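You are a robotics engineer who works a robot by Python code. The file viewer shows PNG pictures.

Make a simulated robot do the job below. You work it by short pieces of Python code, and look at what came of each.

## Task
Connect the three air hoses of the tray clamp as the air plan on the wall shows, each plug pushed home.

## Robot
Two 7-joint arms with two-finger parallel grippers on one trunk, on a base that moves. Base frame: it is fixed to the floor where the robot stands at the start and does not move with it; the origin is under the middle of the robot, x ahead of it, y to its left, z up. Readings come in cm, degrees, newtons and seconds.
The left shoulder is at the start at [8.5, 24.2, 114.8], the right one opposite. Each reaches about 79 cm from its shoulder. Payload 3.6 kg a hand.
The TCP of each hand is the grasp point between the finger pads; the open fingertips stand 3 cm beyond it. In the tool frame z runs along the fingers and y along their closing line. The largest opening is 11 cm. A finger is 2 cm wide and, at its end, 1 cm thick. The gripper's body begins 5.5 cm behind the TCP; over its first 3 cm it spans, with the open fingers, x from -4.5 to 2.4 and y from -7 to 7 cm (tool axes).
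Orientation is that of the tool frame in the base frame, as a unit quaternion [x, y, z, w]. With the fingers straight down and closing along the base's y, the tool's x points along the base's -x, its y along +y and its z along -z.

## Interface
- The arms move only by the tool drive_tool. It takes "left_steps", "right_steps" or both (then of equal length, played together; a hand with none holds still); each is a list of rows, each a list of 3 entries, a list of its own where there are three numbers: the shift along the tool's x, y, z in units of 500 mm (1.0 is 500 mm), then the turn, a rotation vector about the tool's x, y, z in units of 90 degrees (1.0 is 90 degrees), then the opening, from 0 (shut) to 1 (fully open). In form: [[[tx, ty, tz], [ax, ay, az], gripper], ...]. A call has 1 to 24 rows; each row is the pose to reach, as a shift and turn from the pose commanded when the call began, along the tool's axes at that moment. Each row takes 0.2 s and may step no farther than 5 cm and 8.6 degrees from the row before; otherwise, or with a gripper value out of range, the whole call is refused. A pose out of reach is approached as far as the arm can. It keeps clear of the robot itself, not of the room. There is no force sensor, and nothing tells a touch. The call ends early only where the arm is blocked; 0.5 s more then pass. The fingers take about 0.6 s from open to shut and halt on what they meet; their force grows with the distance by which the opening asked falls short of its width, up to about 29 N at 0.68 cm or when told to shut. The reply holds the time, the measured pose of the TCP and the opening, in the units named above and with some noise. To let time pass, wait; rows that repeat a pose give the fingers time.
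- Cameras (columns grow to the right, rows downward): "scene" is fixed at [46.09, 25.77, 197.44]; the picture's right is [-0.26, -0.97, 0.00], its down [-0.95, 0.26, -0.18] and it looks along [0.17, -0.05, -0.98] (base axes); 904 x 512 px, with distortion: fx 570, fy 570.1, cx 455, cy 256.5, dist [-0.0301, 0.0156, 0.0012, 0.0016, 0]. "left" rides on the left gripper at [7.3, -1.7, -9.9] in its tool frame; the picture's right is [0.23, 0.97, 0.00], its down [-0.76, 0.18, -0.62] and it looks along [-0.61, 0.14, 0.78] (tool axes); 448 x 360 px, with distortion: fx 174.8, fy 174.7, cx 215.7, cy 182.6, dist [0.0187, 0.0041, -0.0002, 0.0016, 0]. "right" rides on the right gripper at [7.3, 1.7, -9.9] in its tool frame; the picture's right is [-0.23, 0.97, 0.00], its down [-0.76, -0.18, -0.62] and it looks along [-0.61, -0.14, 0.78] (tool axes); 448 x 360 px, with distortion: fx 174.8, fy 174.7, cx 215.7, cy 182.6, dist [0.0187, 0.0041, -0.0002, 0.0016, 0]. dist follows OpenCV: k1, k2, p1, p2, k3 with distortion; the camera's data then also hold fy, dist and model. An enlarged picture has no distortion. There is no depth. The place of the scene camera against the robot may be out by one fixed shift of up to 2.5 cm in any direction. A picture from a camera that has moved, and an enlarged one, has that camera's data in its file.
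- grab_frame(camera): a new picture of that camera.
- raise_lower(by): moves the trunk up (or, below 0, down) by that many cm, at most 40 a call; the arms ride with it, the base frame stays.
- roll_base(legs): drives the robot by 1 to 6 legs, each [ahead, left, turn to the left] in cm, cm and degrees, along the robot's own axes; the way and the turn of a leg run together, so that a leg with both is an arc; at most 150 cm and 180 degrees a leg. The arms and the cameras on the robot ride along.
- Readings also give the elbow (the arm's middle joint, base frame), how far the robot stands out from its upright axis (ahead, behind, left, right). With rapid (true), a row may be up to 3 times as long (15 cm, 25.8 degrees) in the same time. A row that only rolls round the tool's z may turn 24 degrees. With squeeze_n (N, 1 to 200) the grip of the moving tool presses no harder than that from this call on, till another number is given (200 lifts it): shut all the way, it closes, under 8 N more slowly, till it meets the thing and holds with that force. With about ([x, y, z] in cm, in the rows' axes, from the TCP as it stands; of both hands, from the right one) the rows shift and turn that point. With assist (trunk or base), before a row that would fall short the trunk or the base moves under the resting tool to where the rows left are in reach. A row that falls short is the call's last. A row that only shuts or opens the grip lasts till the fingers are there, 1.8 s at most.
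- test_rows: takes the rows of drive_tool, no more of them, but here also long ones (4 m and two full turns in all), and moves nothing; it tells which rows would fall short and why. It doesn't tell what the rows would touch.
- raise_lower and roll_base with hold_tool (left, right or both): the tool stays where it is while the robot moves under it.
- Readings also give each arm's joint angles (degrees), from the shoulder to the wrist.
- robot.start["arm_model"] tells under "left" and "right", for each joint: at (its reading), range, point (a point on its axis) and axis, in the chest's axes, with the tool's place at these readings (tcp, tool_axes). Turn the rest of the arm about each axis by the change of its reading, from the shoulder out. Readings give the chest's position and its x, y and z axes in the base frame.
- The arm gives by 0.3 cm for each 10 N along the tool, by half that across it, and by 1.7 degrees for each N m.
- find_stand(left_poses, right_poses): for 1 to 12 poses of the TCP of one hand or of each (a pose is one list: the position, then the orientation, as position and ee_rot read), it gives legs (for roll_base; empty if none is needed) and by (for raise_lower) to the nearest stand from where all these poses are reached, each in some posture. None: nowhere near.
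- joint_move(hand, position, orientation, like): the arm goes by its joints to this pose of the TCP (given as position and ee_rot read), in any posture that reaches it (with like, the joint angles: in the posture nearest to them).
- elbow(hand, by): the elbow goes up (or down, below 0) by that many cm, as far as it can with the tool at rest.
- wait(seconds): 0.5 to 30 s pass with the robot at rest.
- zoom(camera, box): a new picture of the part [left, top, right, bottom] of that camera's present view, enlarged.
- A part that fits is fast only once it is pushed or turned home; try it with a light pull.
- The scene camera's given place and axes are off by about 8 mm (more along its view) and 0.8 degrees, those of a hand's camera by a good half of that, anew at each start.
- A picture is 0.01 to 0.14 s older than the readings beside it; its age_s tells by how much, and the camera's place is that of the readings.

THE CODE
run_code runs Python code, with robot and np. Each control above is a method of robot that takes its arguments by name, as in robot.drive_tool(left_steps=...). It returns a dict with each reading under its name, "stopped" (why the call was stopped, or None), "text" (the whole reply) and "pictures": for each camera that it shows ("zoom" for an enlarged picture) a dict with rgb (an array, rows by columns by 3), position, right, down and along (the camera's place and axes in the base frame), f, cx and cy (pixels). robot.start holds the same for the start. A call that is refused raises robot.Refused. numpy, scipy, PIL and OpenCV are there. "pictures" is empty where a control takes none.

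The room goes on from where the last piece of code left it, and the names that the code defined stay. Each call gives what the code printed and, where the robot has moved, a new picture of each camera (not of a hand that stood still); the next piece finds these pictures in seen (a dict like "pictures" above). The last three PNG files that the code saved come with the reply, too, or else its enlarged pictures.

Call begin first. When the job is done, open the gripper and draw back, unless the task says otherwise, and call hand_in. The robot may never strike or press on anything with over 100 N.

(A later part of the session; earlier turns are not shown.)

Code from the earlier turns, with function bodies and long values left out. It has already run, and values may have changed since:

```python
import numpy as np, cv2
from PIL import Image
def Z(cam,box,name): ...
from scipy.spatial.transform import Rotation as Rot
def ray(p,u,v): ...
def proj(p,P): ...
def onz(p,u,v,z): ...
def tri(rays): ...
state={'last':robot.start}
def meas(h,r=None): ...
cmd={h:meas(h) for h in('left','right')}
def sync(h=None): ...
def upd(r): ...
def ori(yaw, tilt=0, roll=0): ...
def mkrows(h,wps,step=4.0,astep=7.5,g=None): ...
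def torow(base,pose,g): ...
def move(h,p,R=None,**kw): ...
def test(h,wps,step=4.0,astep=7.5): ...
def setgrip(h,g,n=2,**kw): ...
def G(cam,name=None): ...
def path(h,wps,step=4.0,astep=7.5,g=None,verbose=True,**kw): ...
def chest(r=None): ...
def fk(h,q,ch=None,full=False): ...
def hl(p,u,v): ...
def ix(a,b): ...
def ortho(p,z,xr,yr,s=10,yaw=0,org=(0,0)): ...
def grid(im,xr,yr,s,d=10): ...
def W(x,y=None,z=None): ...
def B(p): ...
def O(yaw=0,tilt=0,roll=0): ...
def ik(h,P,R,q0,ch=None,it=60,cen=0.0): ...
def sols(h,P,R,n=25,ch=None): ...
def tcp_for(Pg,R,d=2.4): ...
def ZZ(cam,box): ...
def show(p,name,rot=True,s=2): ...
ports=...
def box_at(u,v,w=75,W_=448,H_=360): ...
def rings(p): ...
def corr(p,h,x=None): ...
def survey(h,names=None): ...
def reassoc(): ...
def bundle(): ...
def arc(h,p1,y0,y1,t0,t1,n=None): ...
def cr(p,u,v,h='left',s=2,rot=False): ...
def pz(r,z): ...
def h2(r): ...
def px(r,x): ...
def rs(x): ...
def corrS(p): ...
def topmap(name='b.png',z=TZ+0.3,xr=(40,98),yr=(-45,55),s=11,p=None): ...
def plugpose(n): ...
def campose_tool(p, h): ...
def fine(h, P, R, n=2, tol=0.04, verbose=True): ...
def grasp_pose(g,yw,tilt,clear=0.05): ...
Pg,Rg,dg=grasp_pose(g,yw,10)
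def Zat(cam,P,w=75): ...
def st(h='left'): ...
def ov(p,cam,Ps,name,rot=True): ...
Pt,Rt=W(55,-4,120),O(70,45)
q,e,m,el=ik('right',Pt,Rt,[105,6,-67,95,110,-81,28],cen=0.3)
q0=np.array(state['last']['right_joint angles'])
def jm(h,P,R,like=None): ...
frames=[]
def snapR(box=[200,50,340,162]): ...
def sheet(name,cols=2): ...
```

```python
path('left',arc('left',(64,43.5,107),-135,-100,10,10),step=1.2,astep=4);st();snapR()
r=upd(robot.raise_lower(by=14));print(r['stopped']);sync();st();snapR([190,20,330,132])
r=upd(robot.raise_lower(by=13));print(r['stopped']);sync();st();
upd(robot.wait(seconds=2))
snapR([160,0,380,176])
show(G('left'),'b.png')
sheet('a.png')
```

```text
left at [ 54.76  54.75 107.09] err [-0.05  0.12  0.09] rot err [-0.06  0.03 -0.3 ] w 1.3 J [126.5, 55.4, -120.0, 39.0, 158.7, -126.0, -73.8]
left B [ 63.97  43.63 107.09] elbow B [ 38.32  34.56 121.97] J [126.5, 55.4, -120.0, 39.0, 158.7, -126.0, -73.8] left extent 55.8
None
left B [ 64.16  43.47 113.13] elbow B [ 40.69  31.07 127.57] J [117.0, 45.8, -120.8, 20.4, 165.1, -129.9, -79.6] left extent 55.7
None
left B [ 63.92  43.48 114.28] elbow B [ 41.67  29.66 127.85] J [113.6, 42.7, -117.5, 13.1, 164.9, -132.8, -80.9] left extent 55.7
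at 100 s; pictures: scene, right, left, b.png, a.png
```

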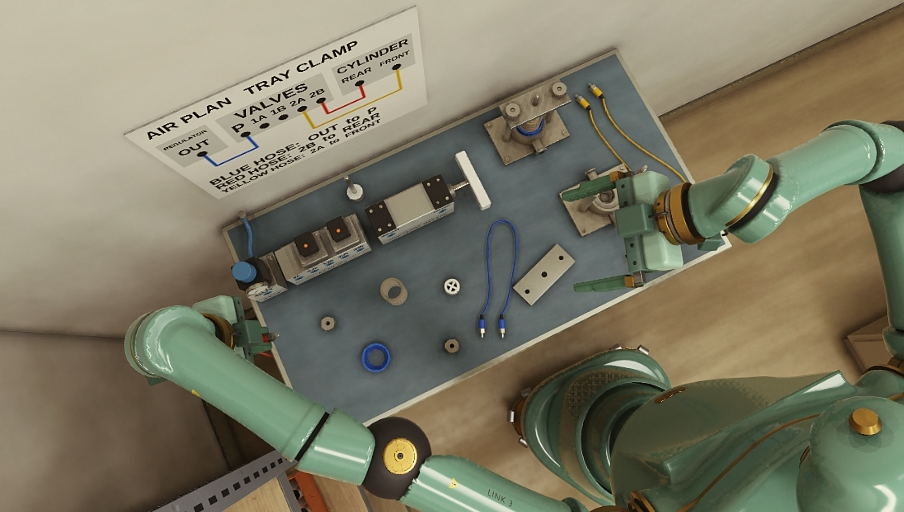

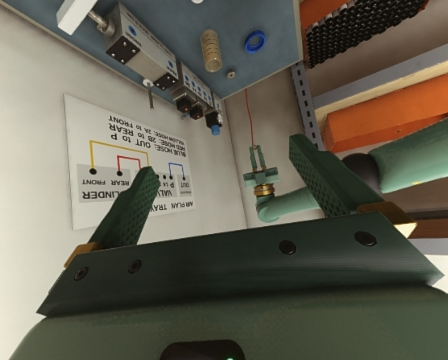

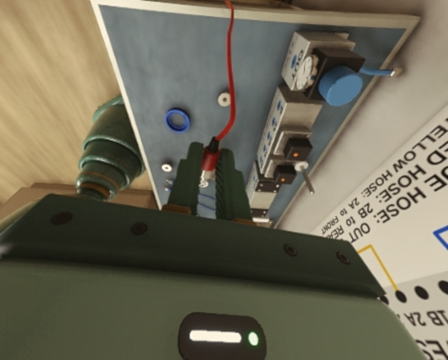

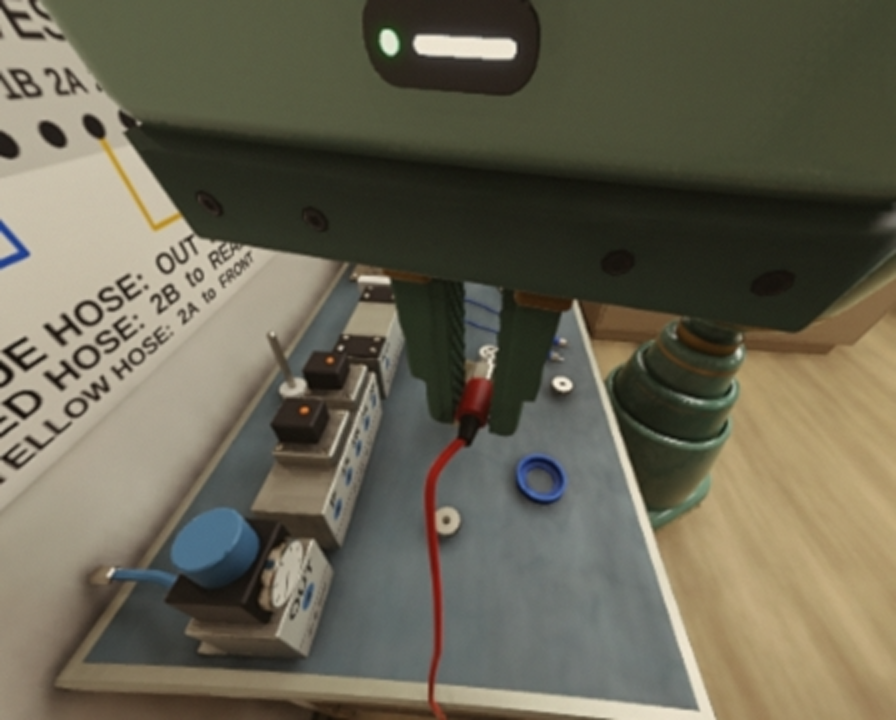

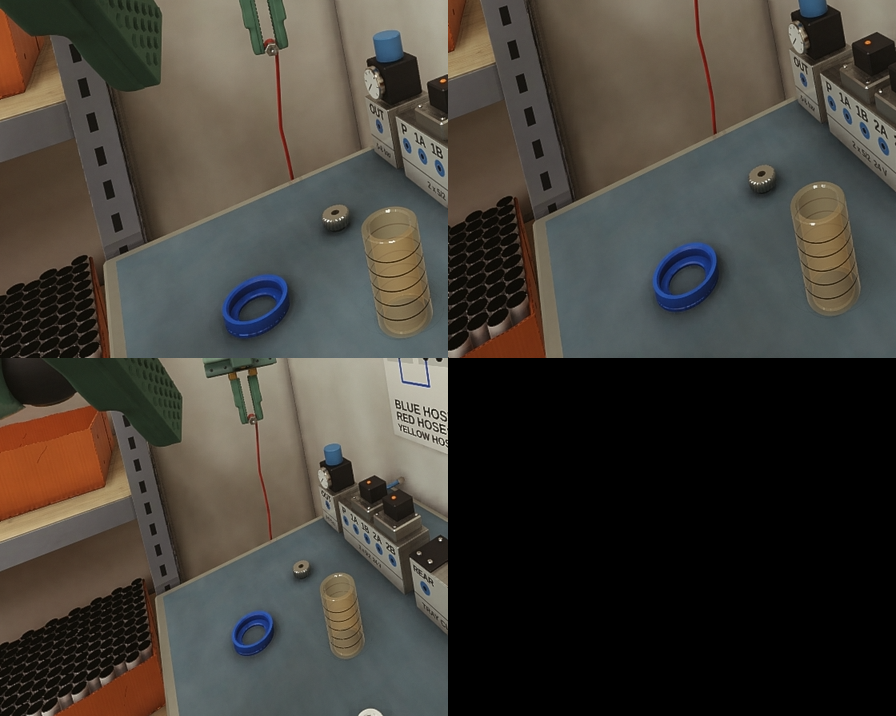

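```python
print(state['last']['chest position'],state['last']['trunk travel left (down, up)'])
wp=arc('left',(64,43,113),-100,-20,10,12)
wp2=[(W(64,44,115),O(10,25)),(W(64,45,120),O(25,45)),(W(64,45,128),O(25,55)),(W(64,45,136),O(25,60))]
print(test('left',wp+wp2))
path('left',wp,step=1.2,astep=5);st();snapR([160,0,380,176])
if state['ok']: path('left',wp2[:2],step=1.2,astep=4);st();snapR([160,0,380,176])
sheet('a.png')
```

```text
[17.87, -10.67, 122.32] [-33.8, 42.5]
every row is in reach
left at [ 54.88  54.19 112.98] err [-0.02  0.05 -0.02] rot err [0.14 0.01 0.31] w 1.27 J [130.8, 63.6, -121.4, 58.5, 140.6, -103.7, 4.5]
left B [ 63.99  43.06 112.98] elbow B [ 32.41  37.33 127.76] J [130.8, 63.6, -121.4, 58.5, 140.6, -103.7, 4.5] left extent 50.3
left at [ 54.64  56.16 120.09] err [0.11 0.06 0.09] rot err [ 0.19 -0.31  0.02] w 1.27 J [141.4, 81.3, -115.1, 91.1, 95.3, -83.3, 59.0]
left B [ 64.12  45.04 120.09] elbow B [ 24.03  40.76 124.06] J [141.4, 81.3, -115.1, 91.1, 95.3, -83.3, 59.0] left extent 49.4
at 108 s; pictures: scene, left, a.png
```

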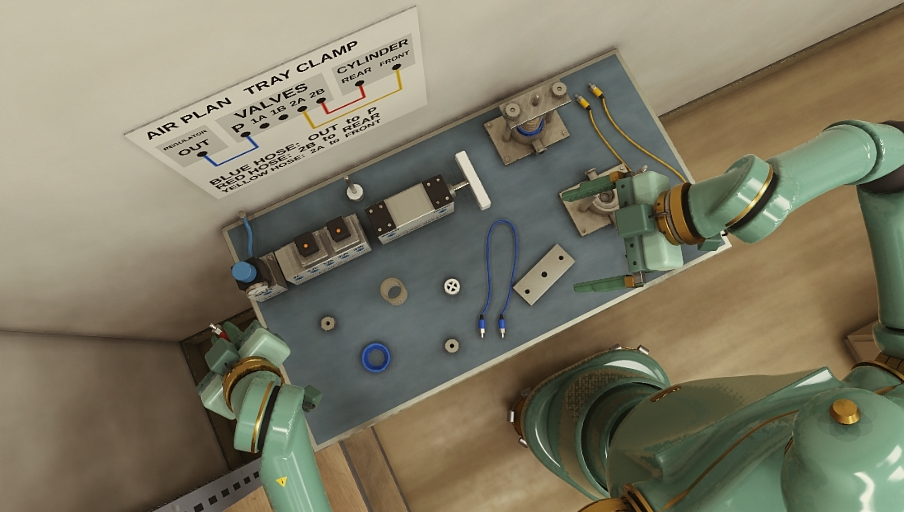

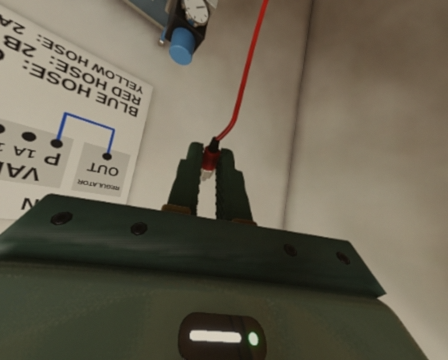

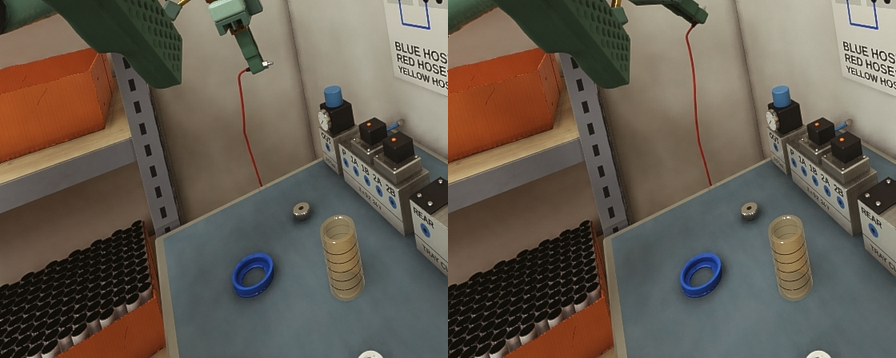

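```python
for w in [(W(64,45.5,125),O(25,50)),(W(64,45.5,129),O(25,55)),(W(64,45.5,133),O(25,58))]:
    path('left',[w],step=0.8,astep=3);st();snapR([170,0,350,144])
    if not state['ok']:break
upd(robot.wait(seconds=1));snapR([170,0,350,144])
sheet('a.png')
```

```text
left at [ 54.4   56.49 125.14] err [-0.04 -0.1   0.14] rot err [0.01 0.27 0.21] w 1.27 J [145.7, 80.0, -114.0, 89.4, 95.2, -84.8, 57.6]
left B [ 63.94  45.41 125.14] elbow B [ 24.57  40.78 125.36] J [145.7, 80.0, -114.0, 89.4, 95.2, -84.8, 57.6] left extent 49.7
left at [ 54.42  56.6  129.02] err [-0.02  0.01  0.02] rot err [ 0.06  0.11 -0.08] w 1.27 J [147.0, 79.2, -110.8, 89.1, 93.0, -84.7, 57.1]
left B [ 63.98  45.51 129.02] elbow B [ 24.35  40.38 126.08] J [147.0, 79.2, -110.8, 89.1, 93.0, -84.7, 57.1] left extent 49.5
left at [ 54.44  56.69 133.2 ] err [0.  0.1 0.2] rot err [-0.19 -0.25 -0.16] w 1.27 J [148.2, 76.8, -107.8, 86.1, 93.6, -85.9, 55.9]
left B [ 64.02  45.6  133.2 ] elbow B [ 25.22  39.93 127.19] J [148.2, 76.8, -107.8, 86.1, 93.6, -85.9, 55.9] left extent 49.4
at 116 s; pictures: scene, left, a.png
```

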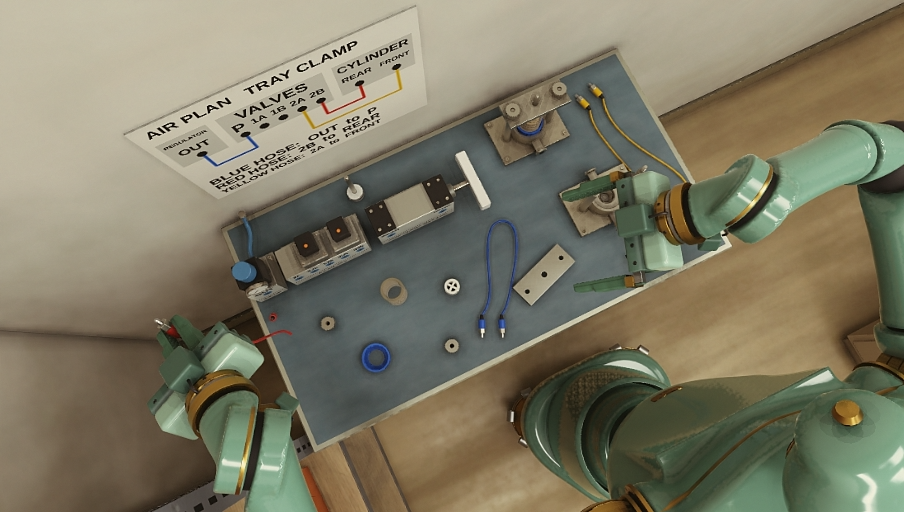

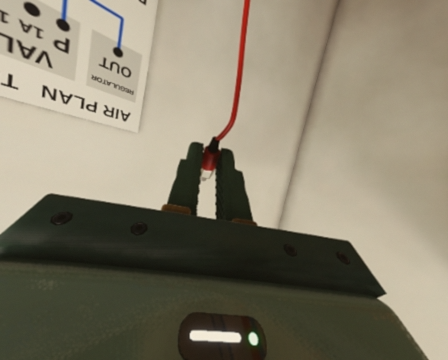

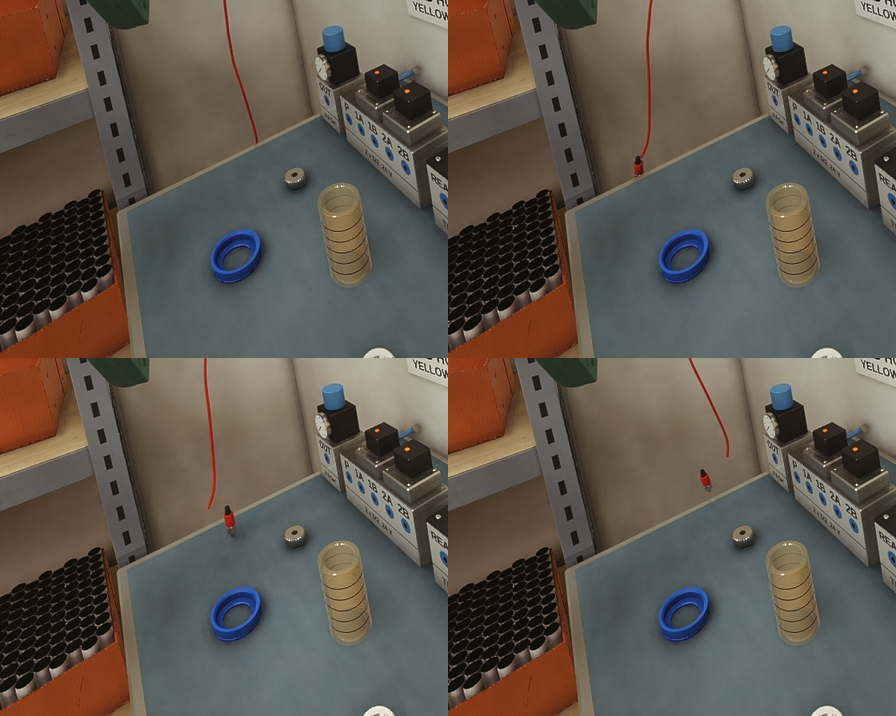

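```python
for i in range(6):
    r=upd(robot.wait(seconds=0.5));print(r['t']);snapR([205,35,305,115])
sheet('a.png',3)
```

```text
119.8
121.0
122.2
123.5
124.8
126.0
at 127 s; pictures: scene, a.png
```

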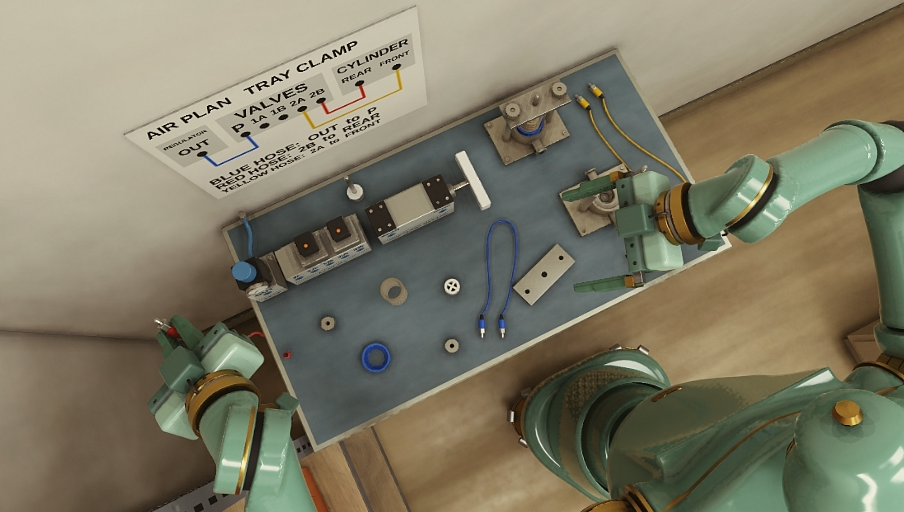

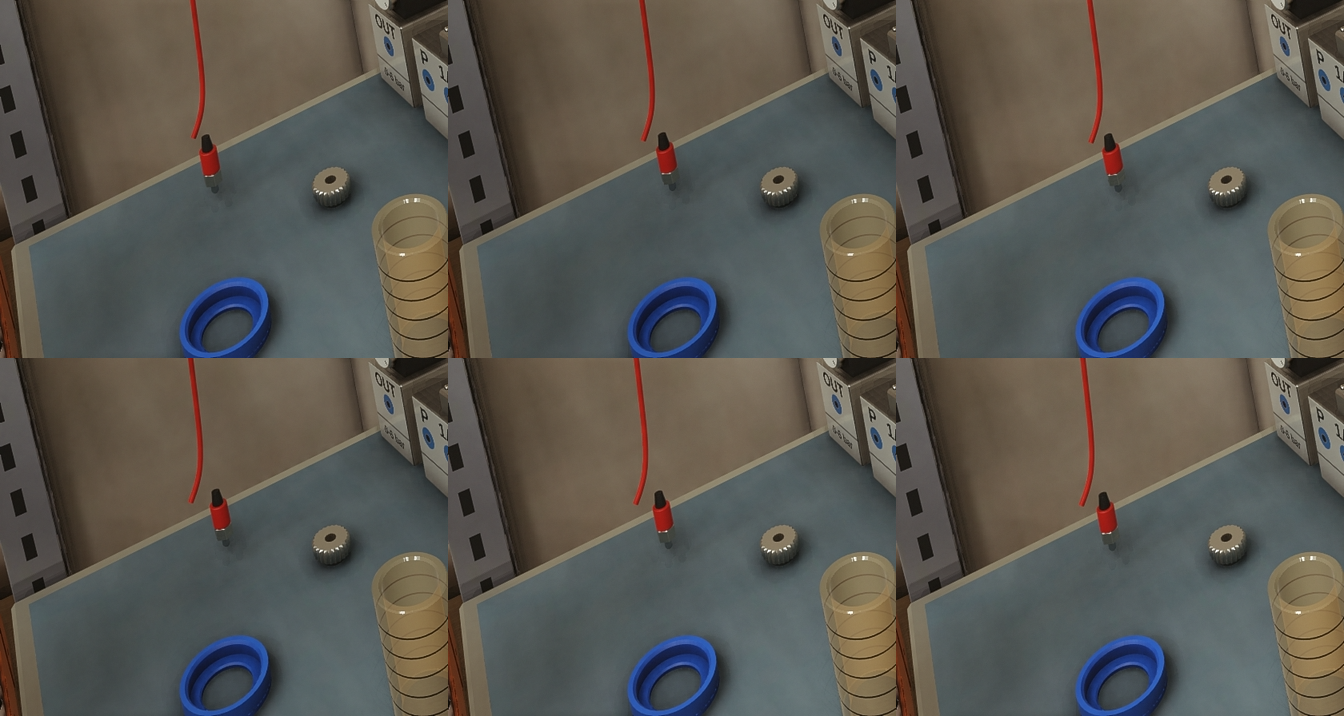

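```python
def cmask(im,col):
    im=im.astype(float);r,g_,b=im[...,0],im[...,1],im[...,2]
    if col=='red': return (r>70)&(r>2.2*g_)&(r>2.2*b)
    if col=='blue': return (b>70)&(b>1.7*g_)&(b>2.2*r)
    if col=='yellow': return (r>110)&(g_>0.62*r)&(g_<0.9*r)&(b<0.33*r)
def blob(p,col,k=7):
    m=cv2.morphologyEx(cmask(p['rgb'],col).astype('u1'),cv2.MORPH_OPEN,cv2.getStructuringElement(cv2.MORPH_ELLIPSE,(k,k)))
    n,l,s,c=cv2.connectedComponentsWithStats(m)
    return [(c[i],s[i,4]) for i in sorted(range(1,n),key=lambda i:-s[i,4])]
tr=[]
for i in range(10):
    r=robot.zoom(camera='scene',box=[200,280,380,400]);p=r['pictures']['zoom'];bs=blob(p,'red',13)
    if i==0: print(r['text'],r.keys());Image.fromarray(p['rgb']).save('a.png')
    if bs: P=B(pz(ray(corrS(p),*bs[0][0]),92));tr.append((r.get('t'),p['age_s'],P));print(tr[-1],bs[0][1])
```

```text
4.24 times; it has an f, cx and cy of its own dict_keys(['stopped', 'text', '4.24 times; it has an f, cx and cy of its own', 'pictures'])
(None, 0.115, array([58.21, 42.02, 92.  ])) 293
(None, 0.137, array([62.69, 50.42, 92.  ])) 425
(None, 0.116, array([57.88, 42.87, 92.  ])) 228
(None, 0.113, array([59.09, 42.47, 92.  ])) 199
at 135 s; pictures: a.png
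```

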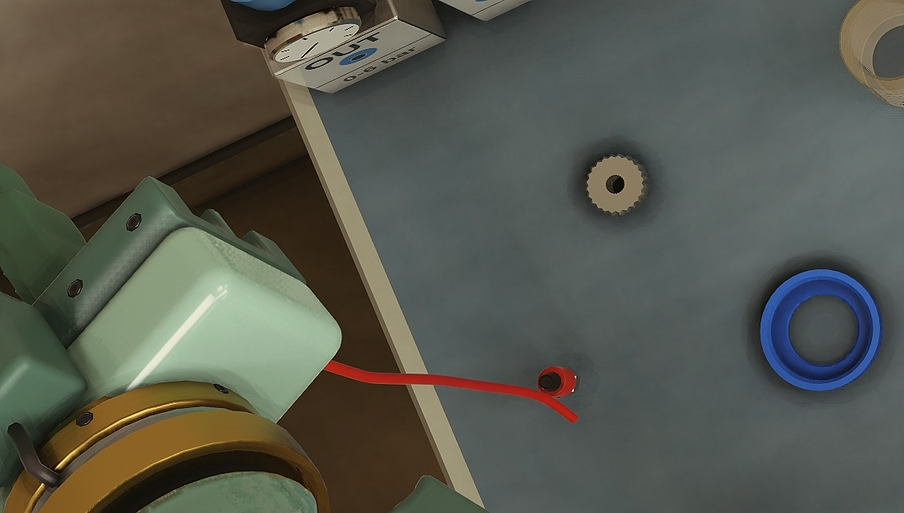

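```python
def glide(h,d,n,R=None,verbose=False):
    p0,R0_=cmd[h];R=R0_ if R is None else R;rv=(R0_.inv()*R).as_rotvec()
    return path(h,[(p0+W(d)*i/n,R0_*Rot.from_rotvec(rv*i/n)) for i in range(1,n+1)],step=5,astep=8.5,verbose=verbose)
glide('left',(-1,-3.5,0),6);st()
for i in range(4):
    glide('left',(0,0,-0.8),6);snapR([205,35,305,115])
upd(robot.wait(seconds=1.0));snapR([205,35,305,115]);snapR([205,35,305,115]);st()
sheet('a.png',3)
```

```text
left B [ 62.98  41.87 133.11] elbow B [ 24.65  40.26 127.39] J [148.9, 77.5, -106.9, 94.1, 94.0, -91.3, 64.4] left extent 46.6
left B [ 62.9   41.98 129.89] elbow B [ 23.87  40.81 125.39] J [146.0, 80.9, -107.3, 98.3, 90.3, -88.2, 65.6] left extent 47.1
at 148 s; pictures: scene, left, a.png
```

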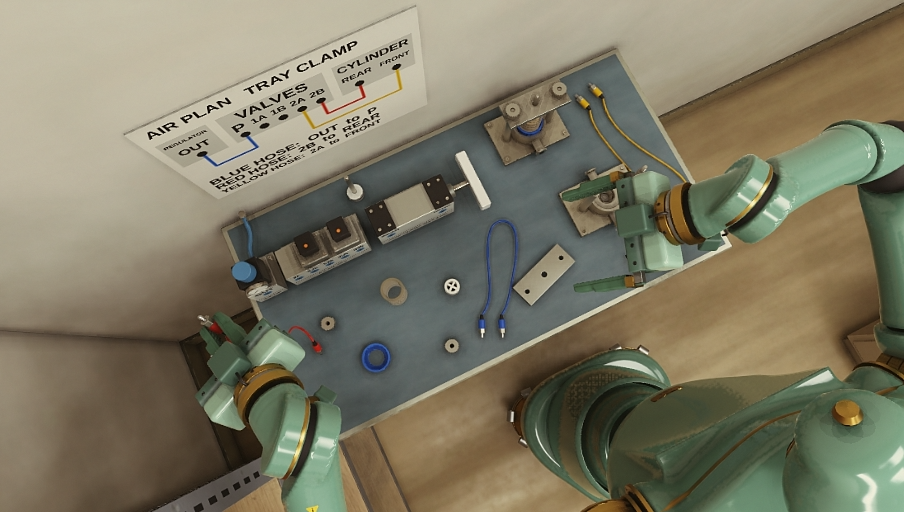

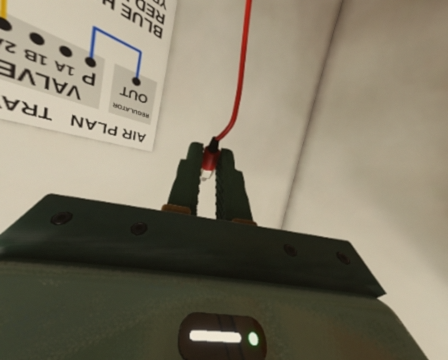

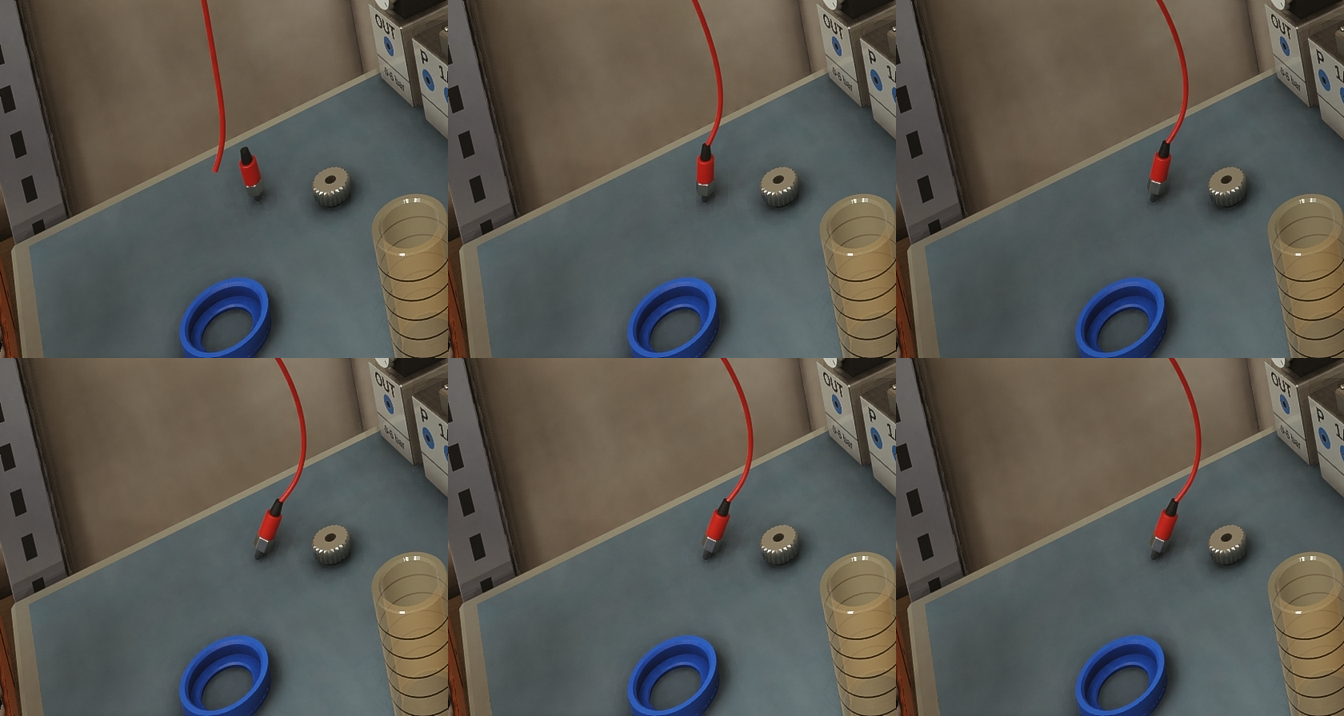

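```python
def go(h,p,R=None,n=None,v=1.0,verbose=False):
    d=np.array(p,float)-B(cmd[h][0]);R=cmd[h][1] if R is None else R
    n=n or max(2,int(np.ceil(max(np.linalg.norm(d)/v,np.degrees((cmd[h][1].inv()*R).magnitude())/5))))
    return glide(h,d,n,R,verbose)
BX=[180,10,320,122]
go('left',(62,39,131.3),O(20,55));snapR(BX)
go('left',(61,33,129.5),O(15,50));snapR(BX)
go('left',(60,28,124),O(10,42));snapR(BX)
go('left',(59,24,118),O(5,35));snapR(BX);st()
sheet('a.png')
```

```text
left B [ 58.97  23.85 118.21] elbow B [ 26.25  40.22 126.4 ] J [141.1, 76.3, -111.7, 119.7, 111.7, -95.5, 77.1] left extent 47.3
at 157 s; pictures: scene, left, a.png
```

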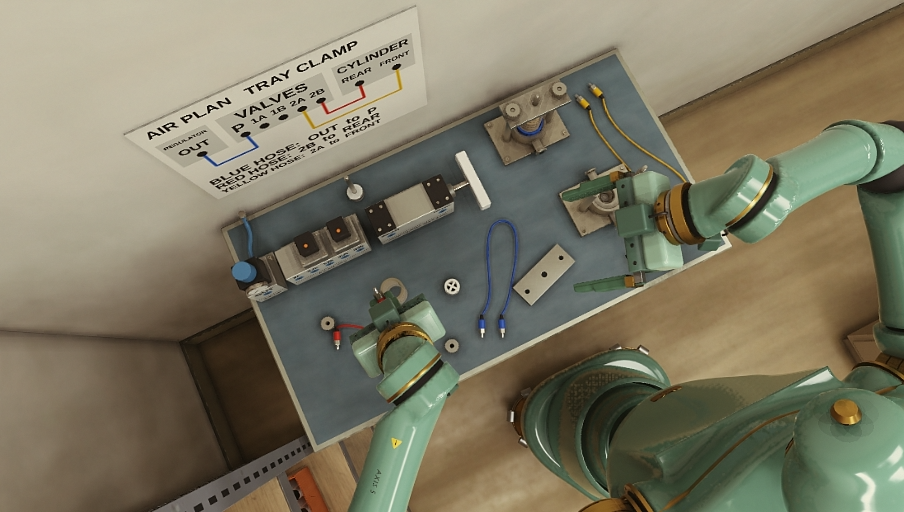

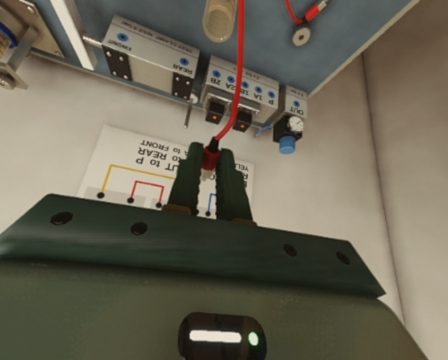

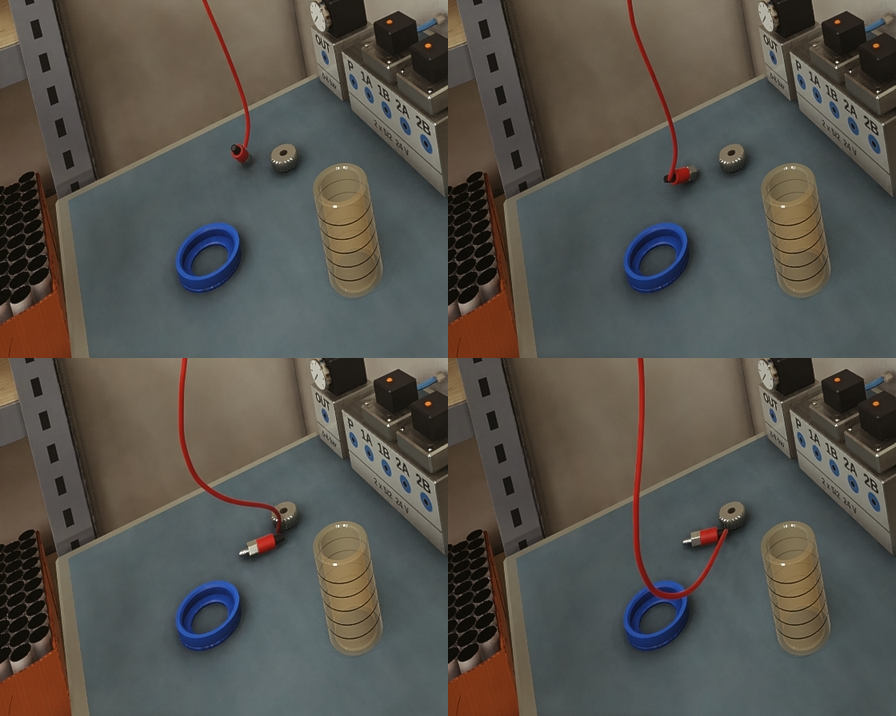

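```python
go('left',(58,20,112),O(0,25));snapR(BX)
go('left',(58,17,106),O(0,15));snapR(BX)
go('left',(62,16,102),O(0,10));snapR(BX)
go('left',(67,16.5,99),O(0,10));snapR(BX);st()
sheet('a.png')
```

```text
left B [67.05 16.33 99.13] elbow B [ 40.12  31.72 124.94] J [110.5, 48.2, -115.5, 90.8, 114.4, -79.1, 64.3] left extent 39.7
at 164 s; pictures: scene, left, a.png
```

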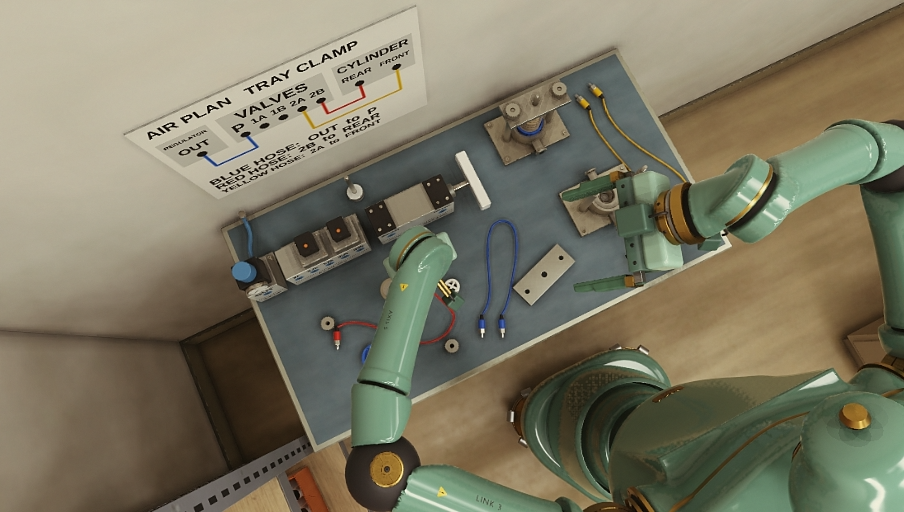

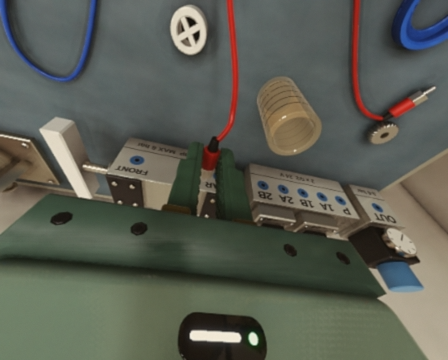

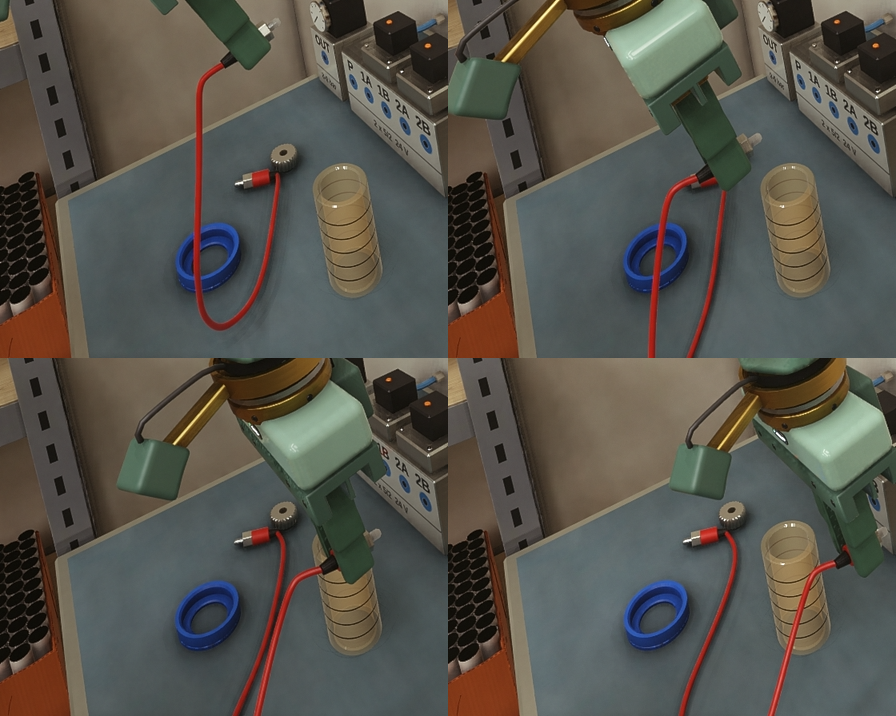

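```python
sync('right')
wp=[(W(60,-2,114),O(70,38)),(W(63,-1,104.5),O(72,35))]
print(test('right',wp));path('right',wp,step=2.5);st('right')
Rin=O(0,10)
# first guess of the pin's end in the tool frame, from the pick-up
tip_t=Rg.inv().apply(W(50.8,41.74,86.62)-Pg);print(tip_t)
def tcp_tip(T,R,tt): return W(T)-R.apply(tt)
T=B(ports['REAR'])+[-1.5,0,0]
go('left',B(tcp_tip(T+[0,0,3],Rin,tip_t)),Rin);go('left',B(tcp_tip(T,Rin,tip_t)),Rin);fine('left',tcp_tip(T,Rin,tip_t),Rin);st()
pl=Zat('left',W(T+[-0.8,0,0]));pr=Zat('right',W(T+[-0.8,0,0]))
tp=meas('left')[0]+meas('left')[1].apply(tip_t)
ov(pl,'left',[tp,ports['REAR']],'a.png');ov(pr,'right',[tp,ports['REAR']],'b.png')
```

```text
every row is in reach
right at [ 62.03  10.87 104.58] err [-0.06  0.16  0.08] rot err [0.35 0.33 0.26] w 11.01 J [88.2, 5.5, -79.5, 80.8, 99.6, -73.8, 22.0]
right B [ 62.97  -0.84 104.58] elbow B [ 48.77 -38.03 116.72] J [88.2, 5.5, -79.5, 80.8, 99.6, -73.8, 22.0] left extent 39.8
[-2.62 -0.01  3.06]
fine err B [-0.13 -0.08  0.06] [0.06 0.33 0.14]
left B [70.69 18.97 93.08] elbow B [ 42.35  29.86 121.05] J [100.0, 43.5, -112.9, 74.8, 112.7, -73.1, 52.3] left extent 37.5
at 172 s; pictures: scene, right, left, a.png, b.png
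```

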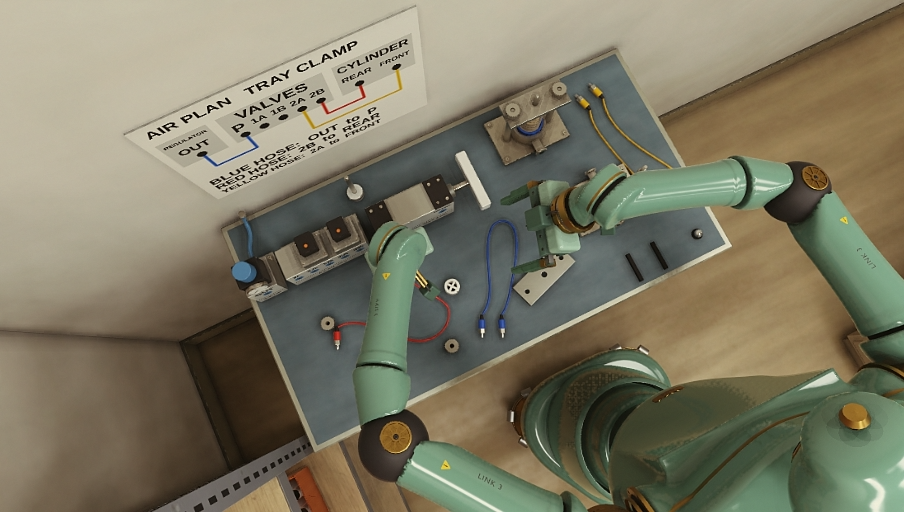

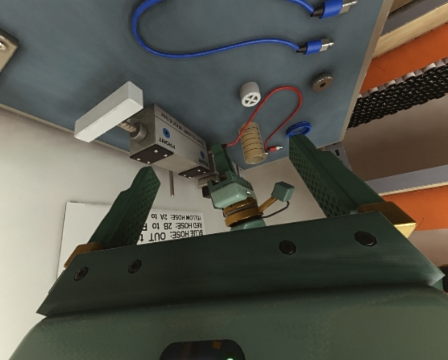

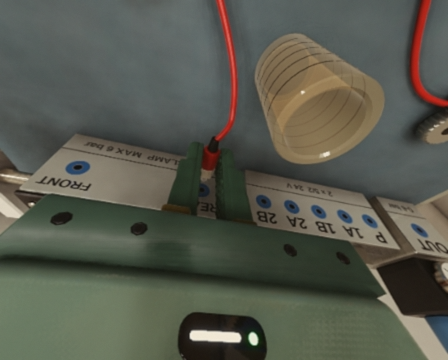

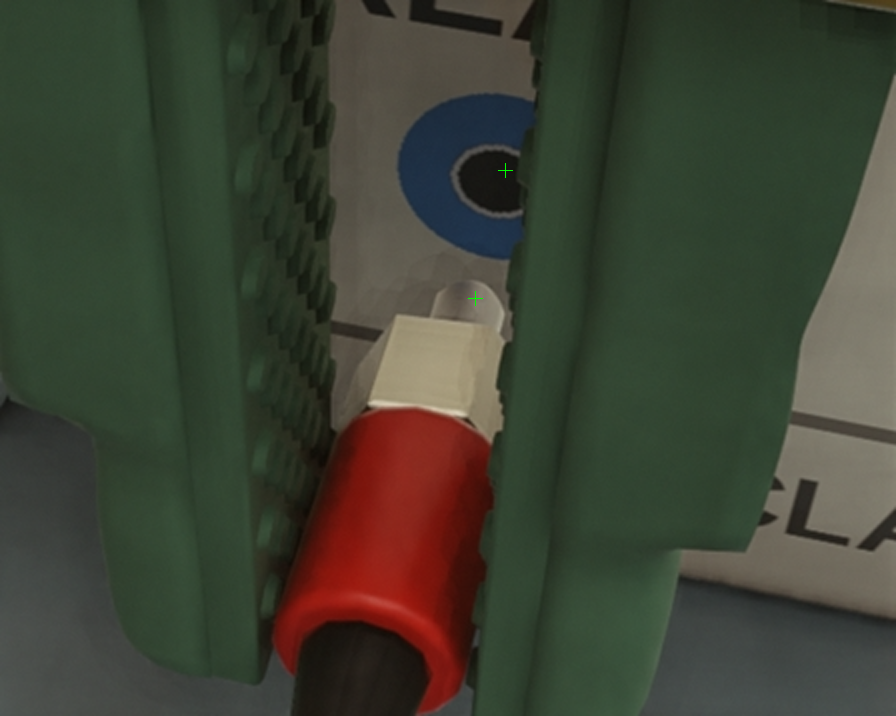

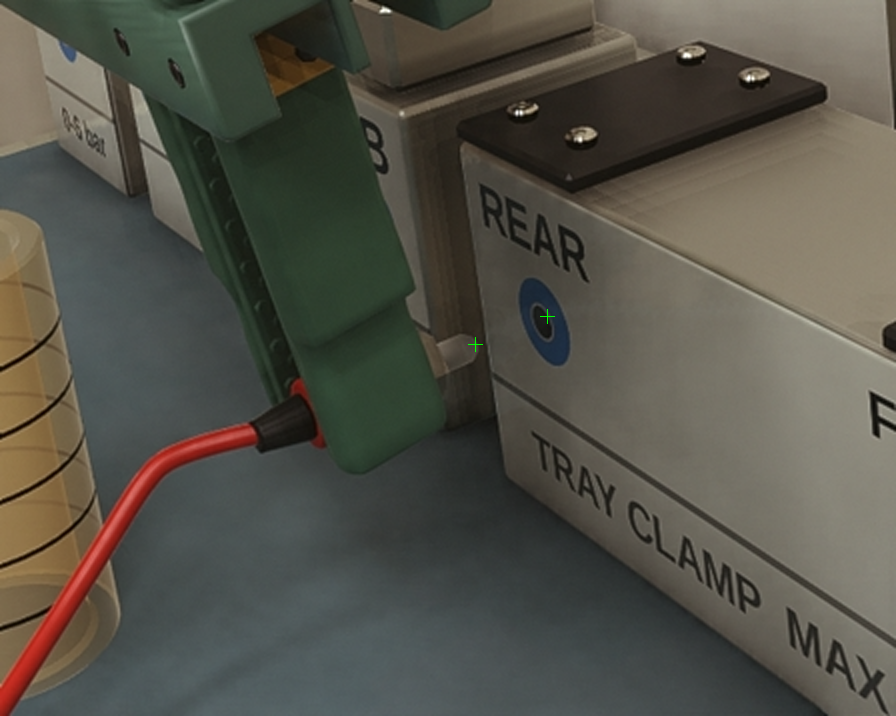

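```python
def tri2(ul,ur,pl_=None,pr_=None):
    P,e=tri([cr(pl_ or pl,*ul,rot=True),cr(pr_ or pr,*ur,h='right',rot=True)]);return B(P),e
def py(r,y): o,d=B(r[0]),B(r[1]);return o+d*(y-o[1])/d[1]
port,e=tri2((499,180),(544,321));print('port',port,e)
pin,e=tri2((468,316),(462,349));print('pin',pin,e)
print('rear',py(cr(pr,256,437,'right',rot=True),pin[1]),'pin',py(cr(pr,462,349,'right',rot=True),pin[1]))
print('port on face: left',px(cr(pl,499,180,rot=True),75.42),'right',px(cr(pr,544,321,'right',rot=True),75.42))
pp,RR=meas('left');print('pin in tool',RR.inv().apply(W(pin)-pp))
```

```text
port [75.37 19.07 90.38] [0.01 0.01]
pin [73.53 18.98 90.52] [0.02 0.02]
rear [69.25 18.98 90.36] pin [73.52 18.98 90.5 ]
port on face: left [75.42 19.08 90.35] right [75.42 19.16 90.32]
pin in tool [-2.37 -0.    3.  ]
at 172 s; pictures: none, as the robot has not moved
```

```python
pin_t=np.array([-2.37,0,3.0]);port=np.array([75.40,19.08,90.37]);Rin=O(0,8.2)
def pinB(h='left'): p,R=meas(h);return B(p+R.apply(pin_t))
def topin(T,R,h='left',n=3):
    P=tcp_tip(T,R,pin_t);p,Rm=meas(h)
    move(h,cmd[h][0]+(P-p),R*Rm.inv()*cmd[h][1],step=0.7,verbose=False);fine(h,P,R,n=n,tol=0.06);print('pin-port',pinB(h)-port)
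def look2(w=75):
    global pl,pr
    pl=Zat('left',W(port+[-1.5,0,0]),w);pr=Zat('right',W(port+[-1.5,0,0]),w)
    ov(pl,'left',[W(pinB()),W(port)],'a.png');ov(pr,'right',[W(pinB()),W(port)],'b.png')
topin(port+[-0.6,0,0],Rin);look2()
```

```text
fine err B [0.01 0.13 0.01] [ 0.06 -0.43  0.23]
pin-port [-0.57  0.14  0.03]
at 176 s; pictures: scene, left, a.png, b.png
```

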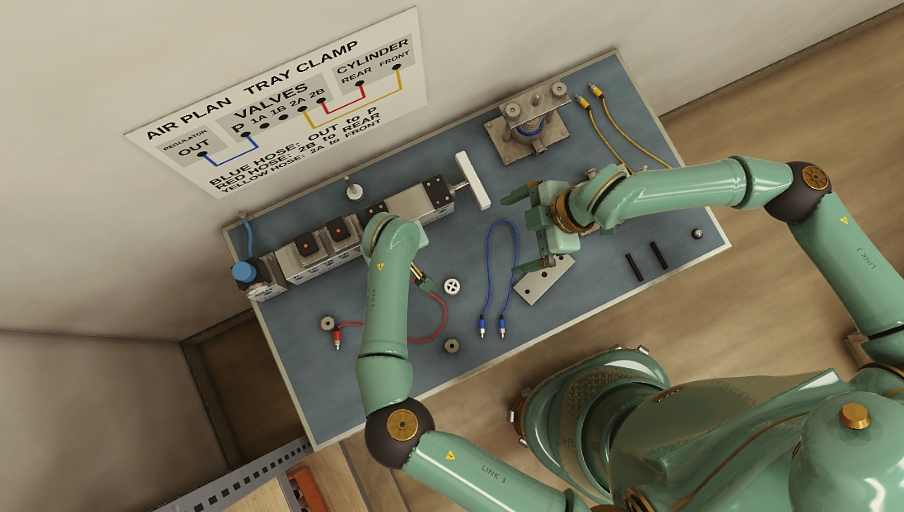

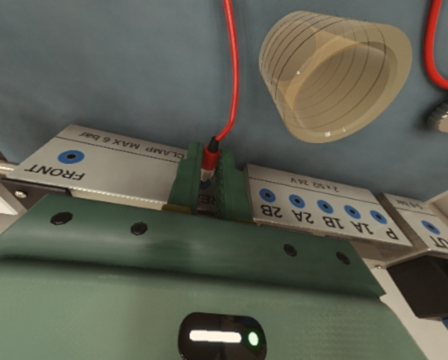

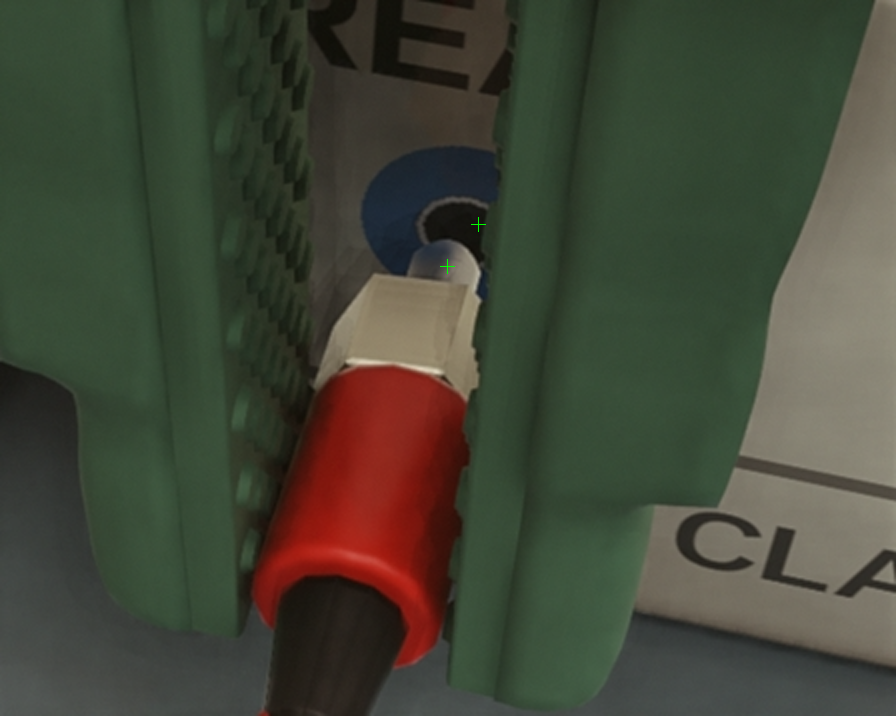

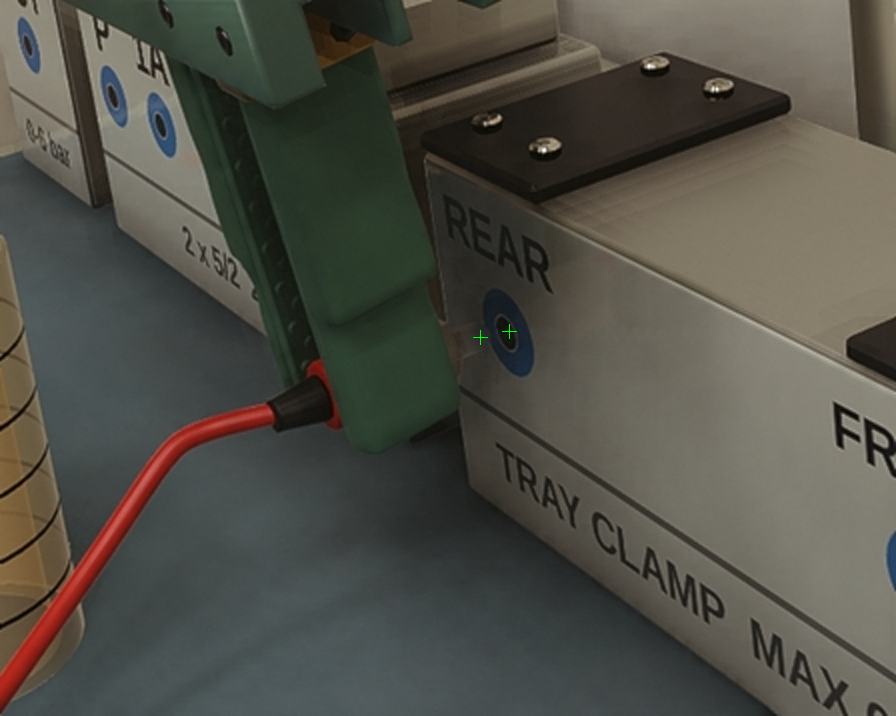

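```python
po,e=tri2((467,232),(507,333));pi_,e2=tri2((443,274),(478,341));print(po,pi_,pi_-po,e,e2)
L=[];C=[]
for i in range(6):
    upd(robot.wait(seconds=0.5));L.append(pinB());C.append(B(G('left')['position']))
print(np.array(L)-port,np.std(L,0),np.std(C,0))
```

```text
[75.38 19.16 90.3 ] [74.8  19.24 90.33] [-0.58  0.09  0.03] [0.01 0.01] [0.01 0.01]
[[-0.59  0.15  0.03]
 [-0.59  0.14  0.02]
 [-0.59  0.13  0.02]
 [-0.59  0.14  0.02]
 [-0.59  0.14  0.02]
 [-0.59  0.14  0.02]] [0. 0. 0.] [0. 0. 0.]
at 179 s; pictures: scene
```

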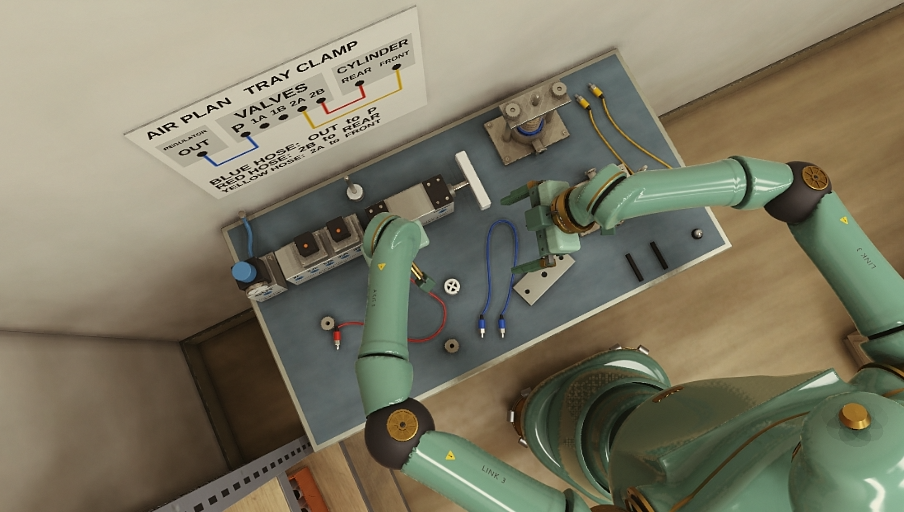

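```python
def push(d,n=3,h='left'):
    glide(h,d,n);p,R=meas(h);print('pin-port',pinB(h)-port,'lag',B(cmd[h][0]-p),'rot',np.degrees(B((R*cmd[h][1].inv()).as_rotvec())),'w',state['last'][h+'_grip_width'])
print('lag0',B(cmd['left'][0]-meas('left')[0]))
push((0.35,-0.08,-0.02));push((0.4,0,0));look2()
```

```text
lag0 [-0.11  0.01 -0.06]
pin-port [-0.49  0.09  0.09] lag [ 0.14 -0.02 -0.16] rot [-0.05 -0.22  0.38] w 1.28
pin-port [ 0.05  0.02 -0.02] lag [-0.02  0.07 -0.06] rot [0.21 0.1  0.4 ] w 1.28
at 181 s; pictures: scene, left, a.png, b.png
```

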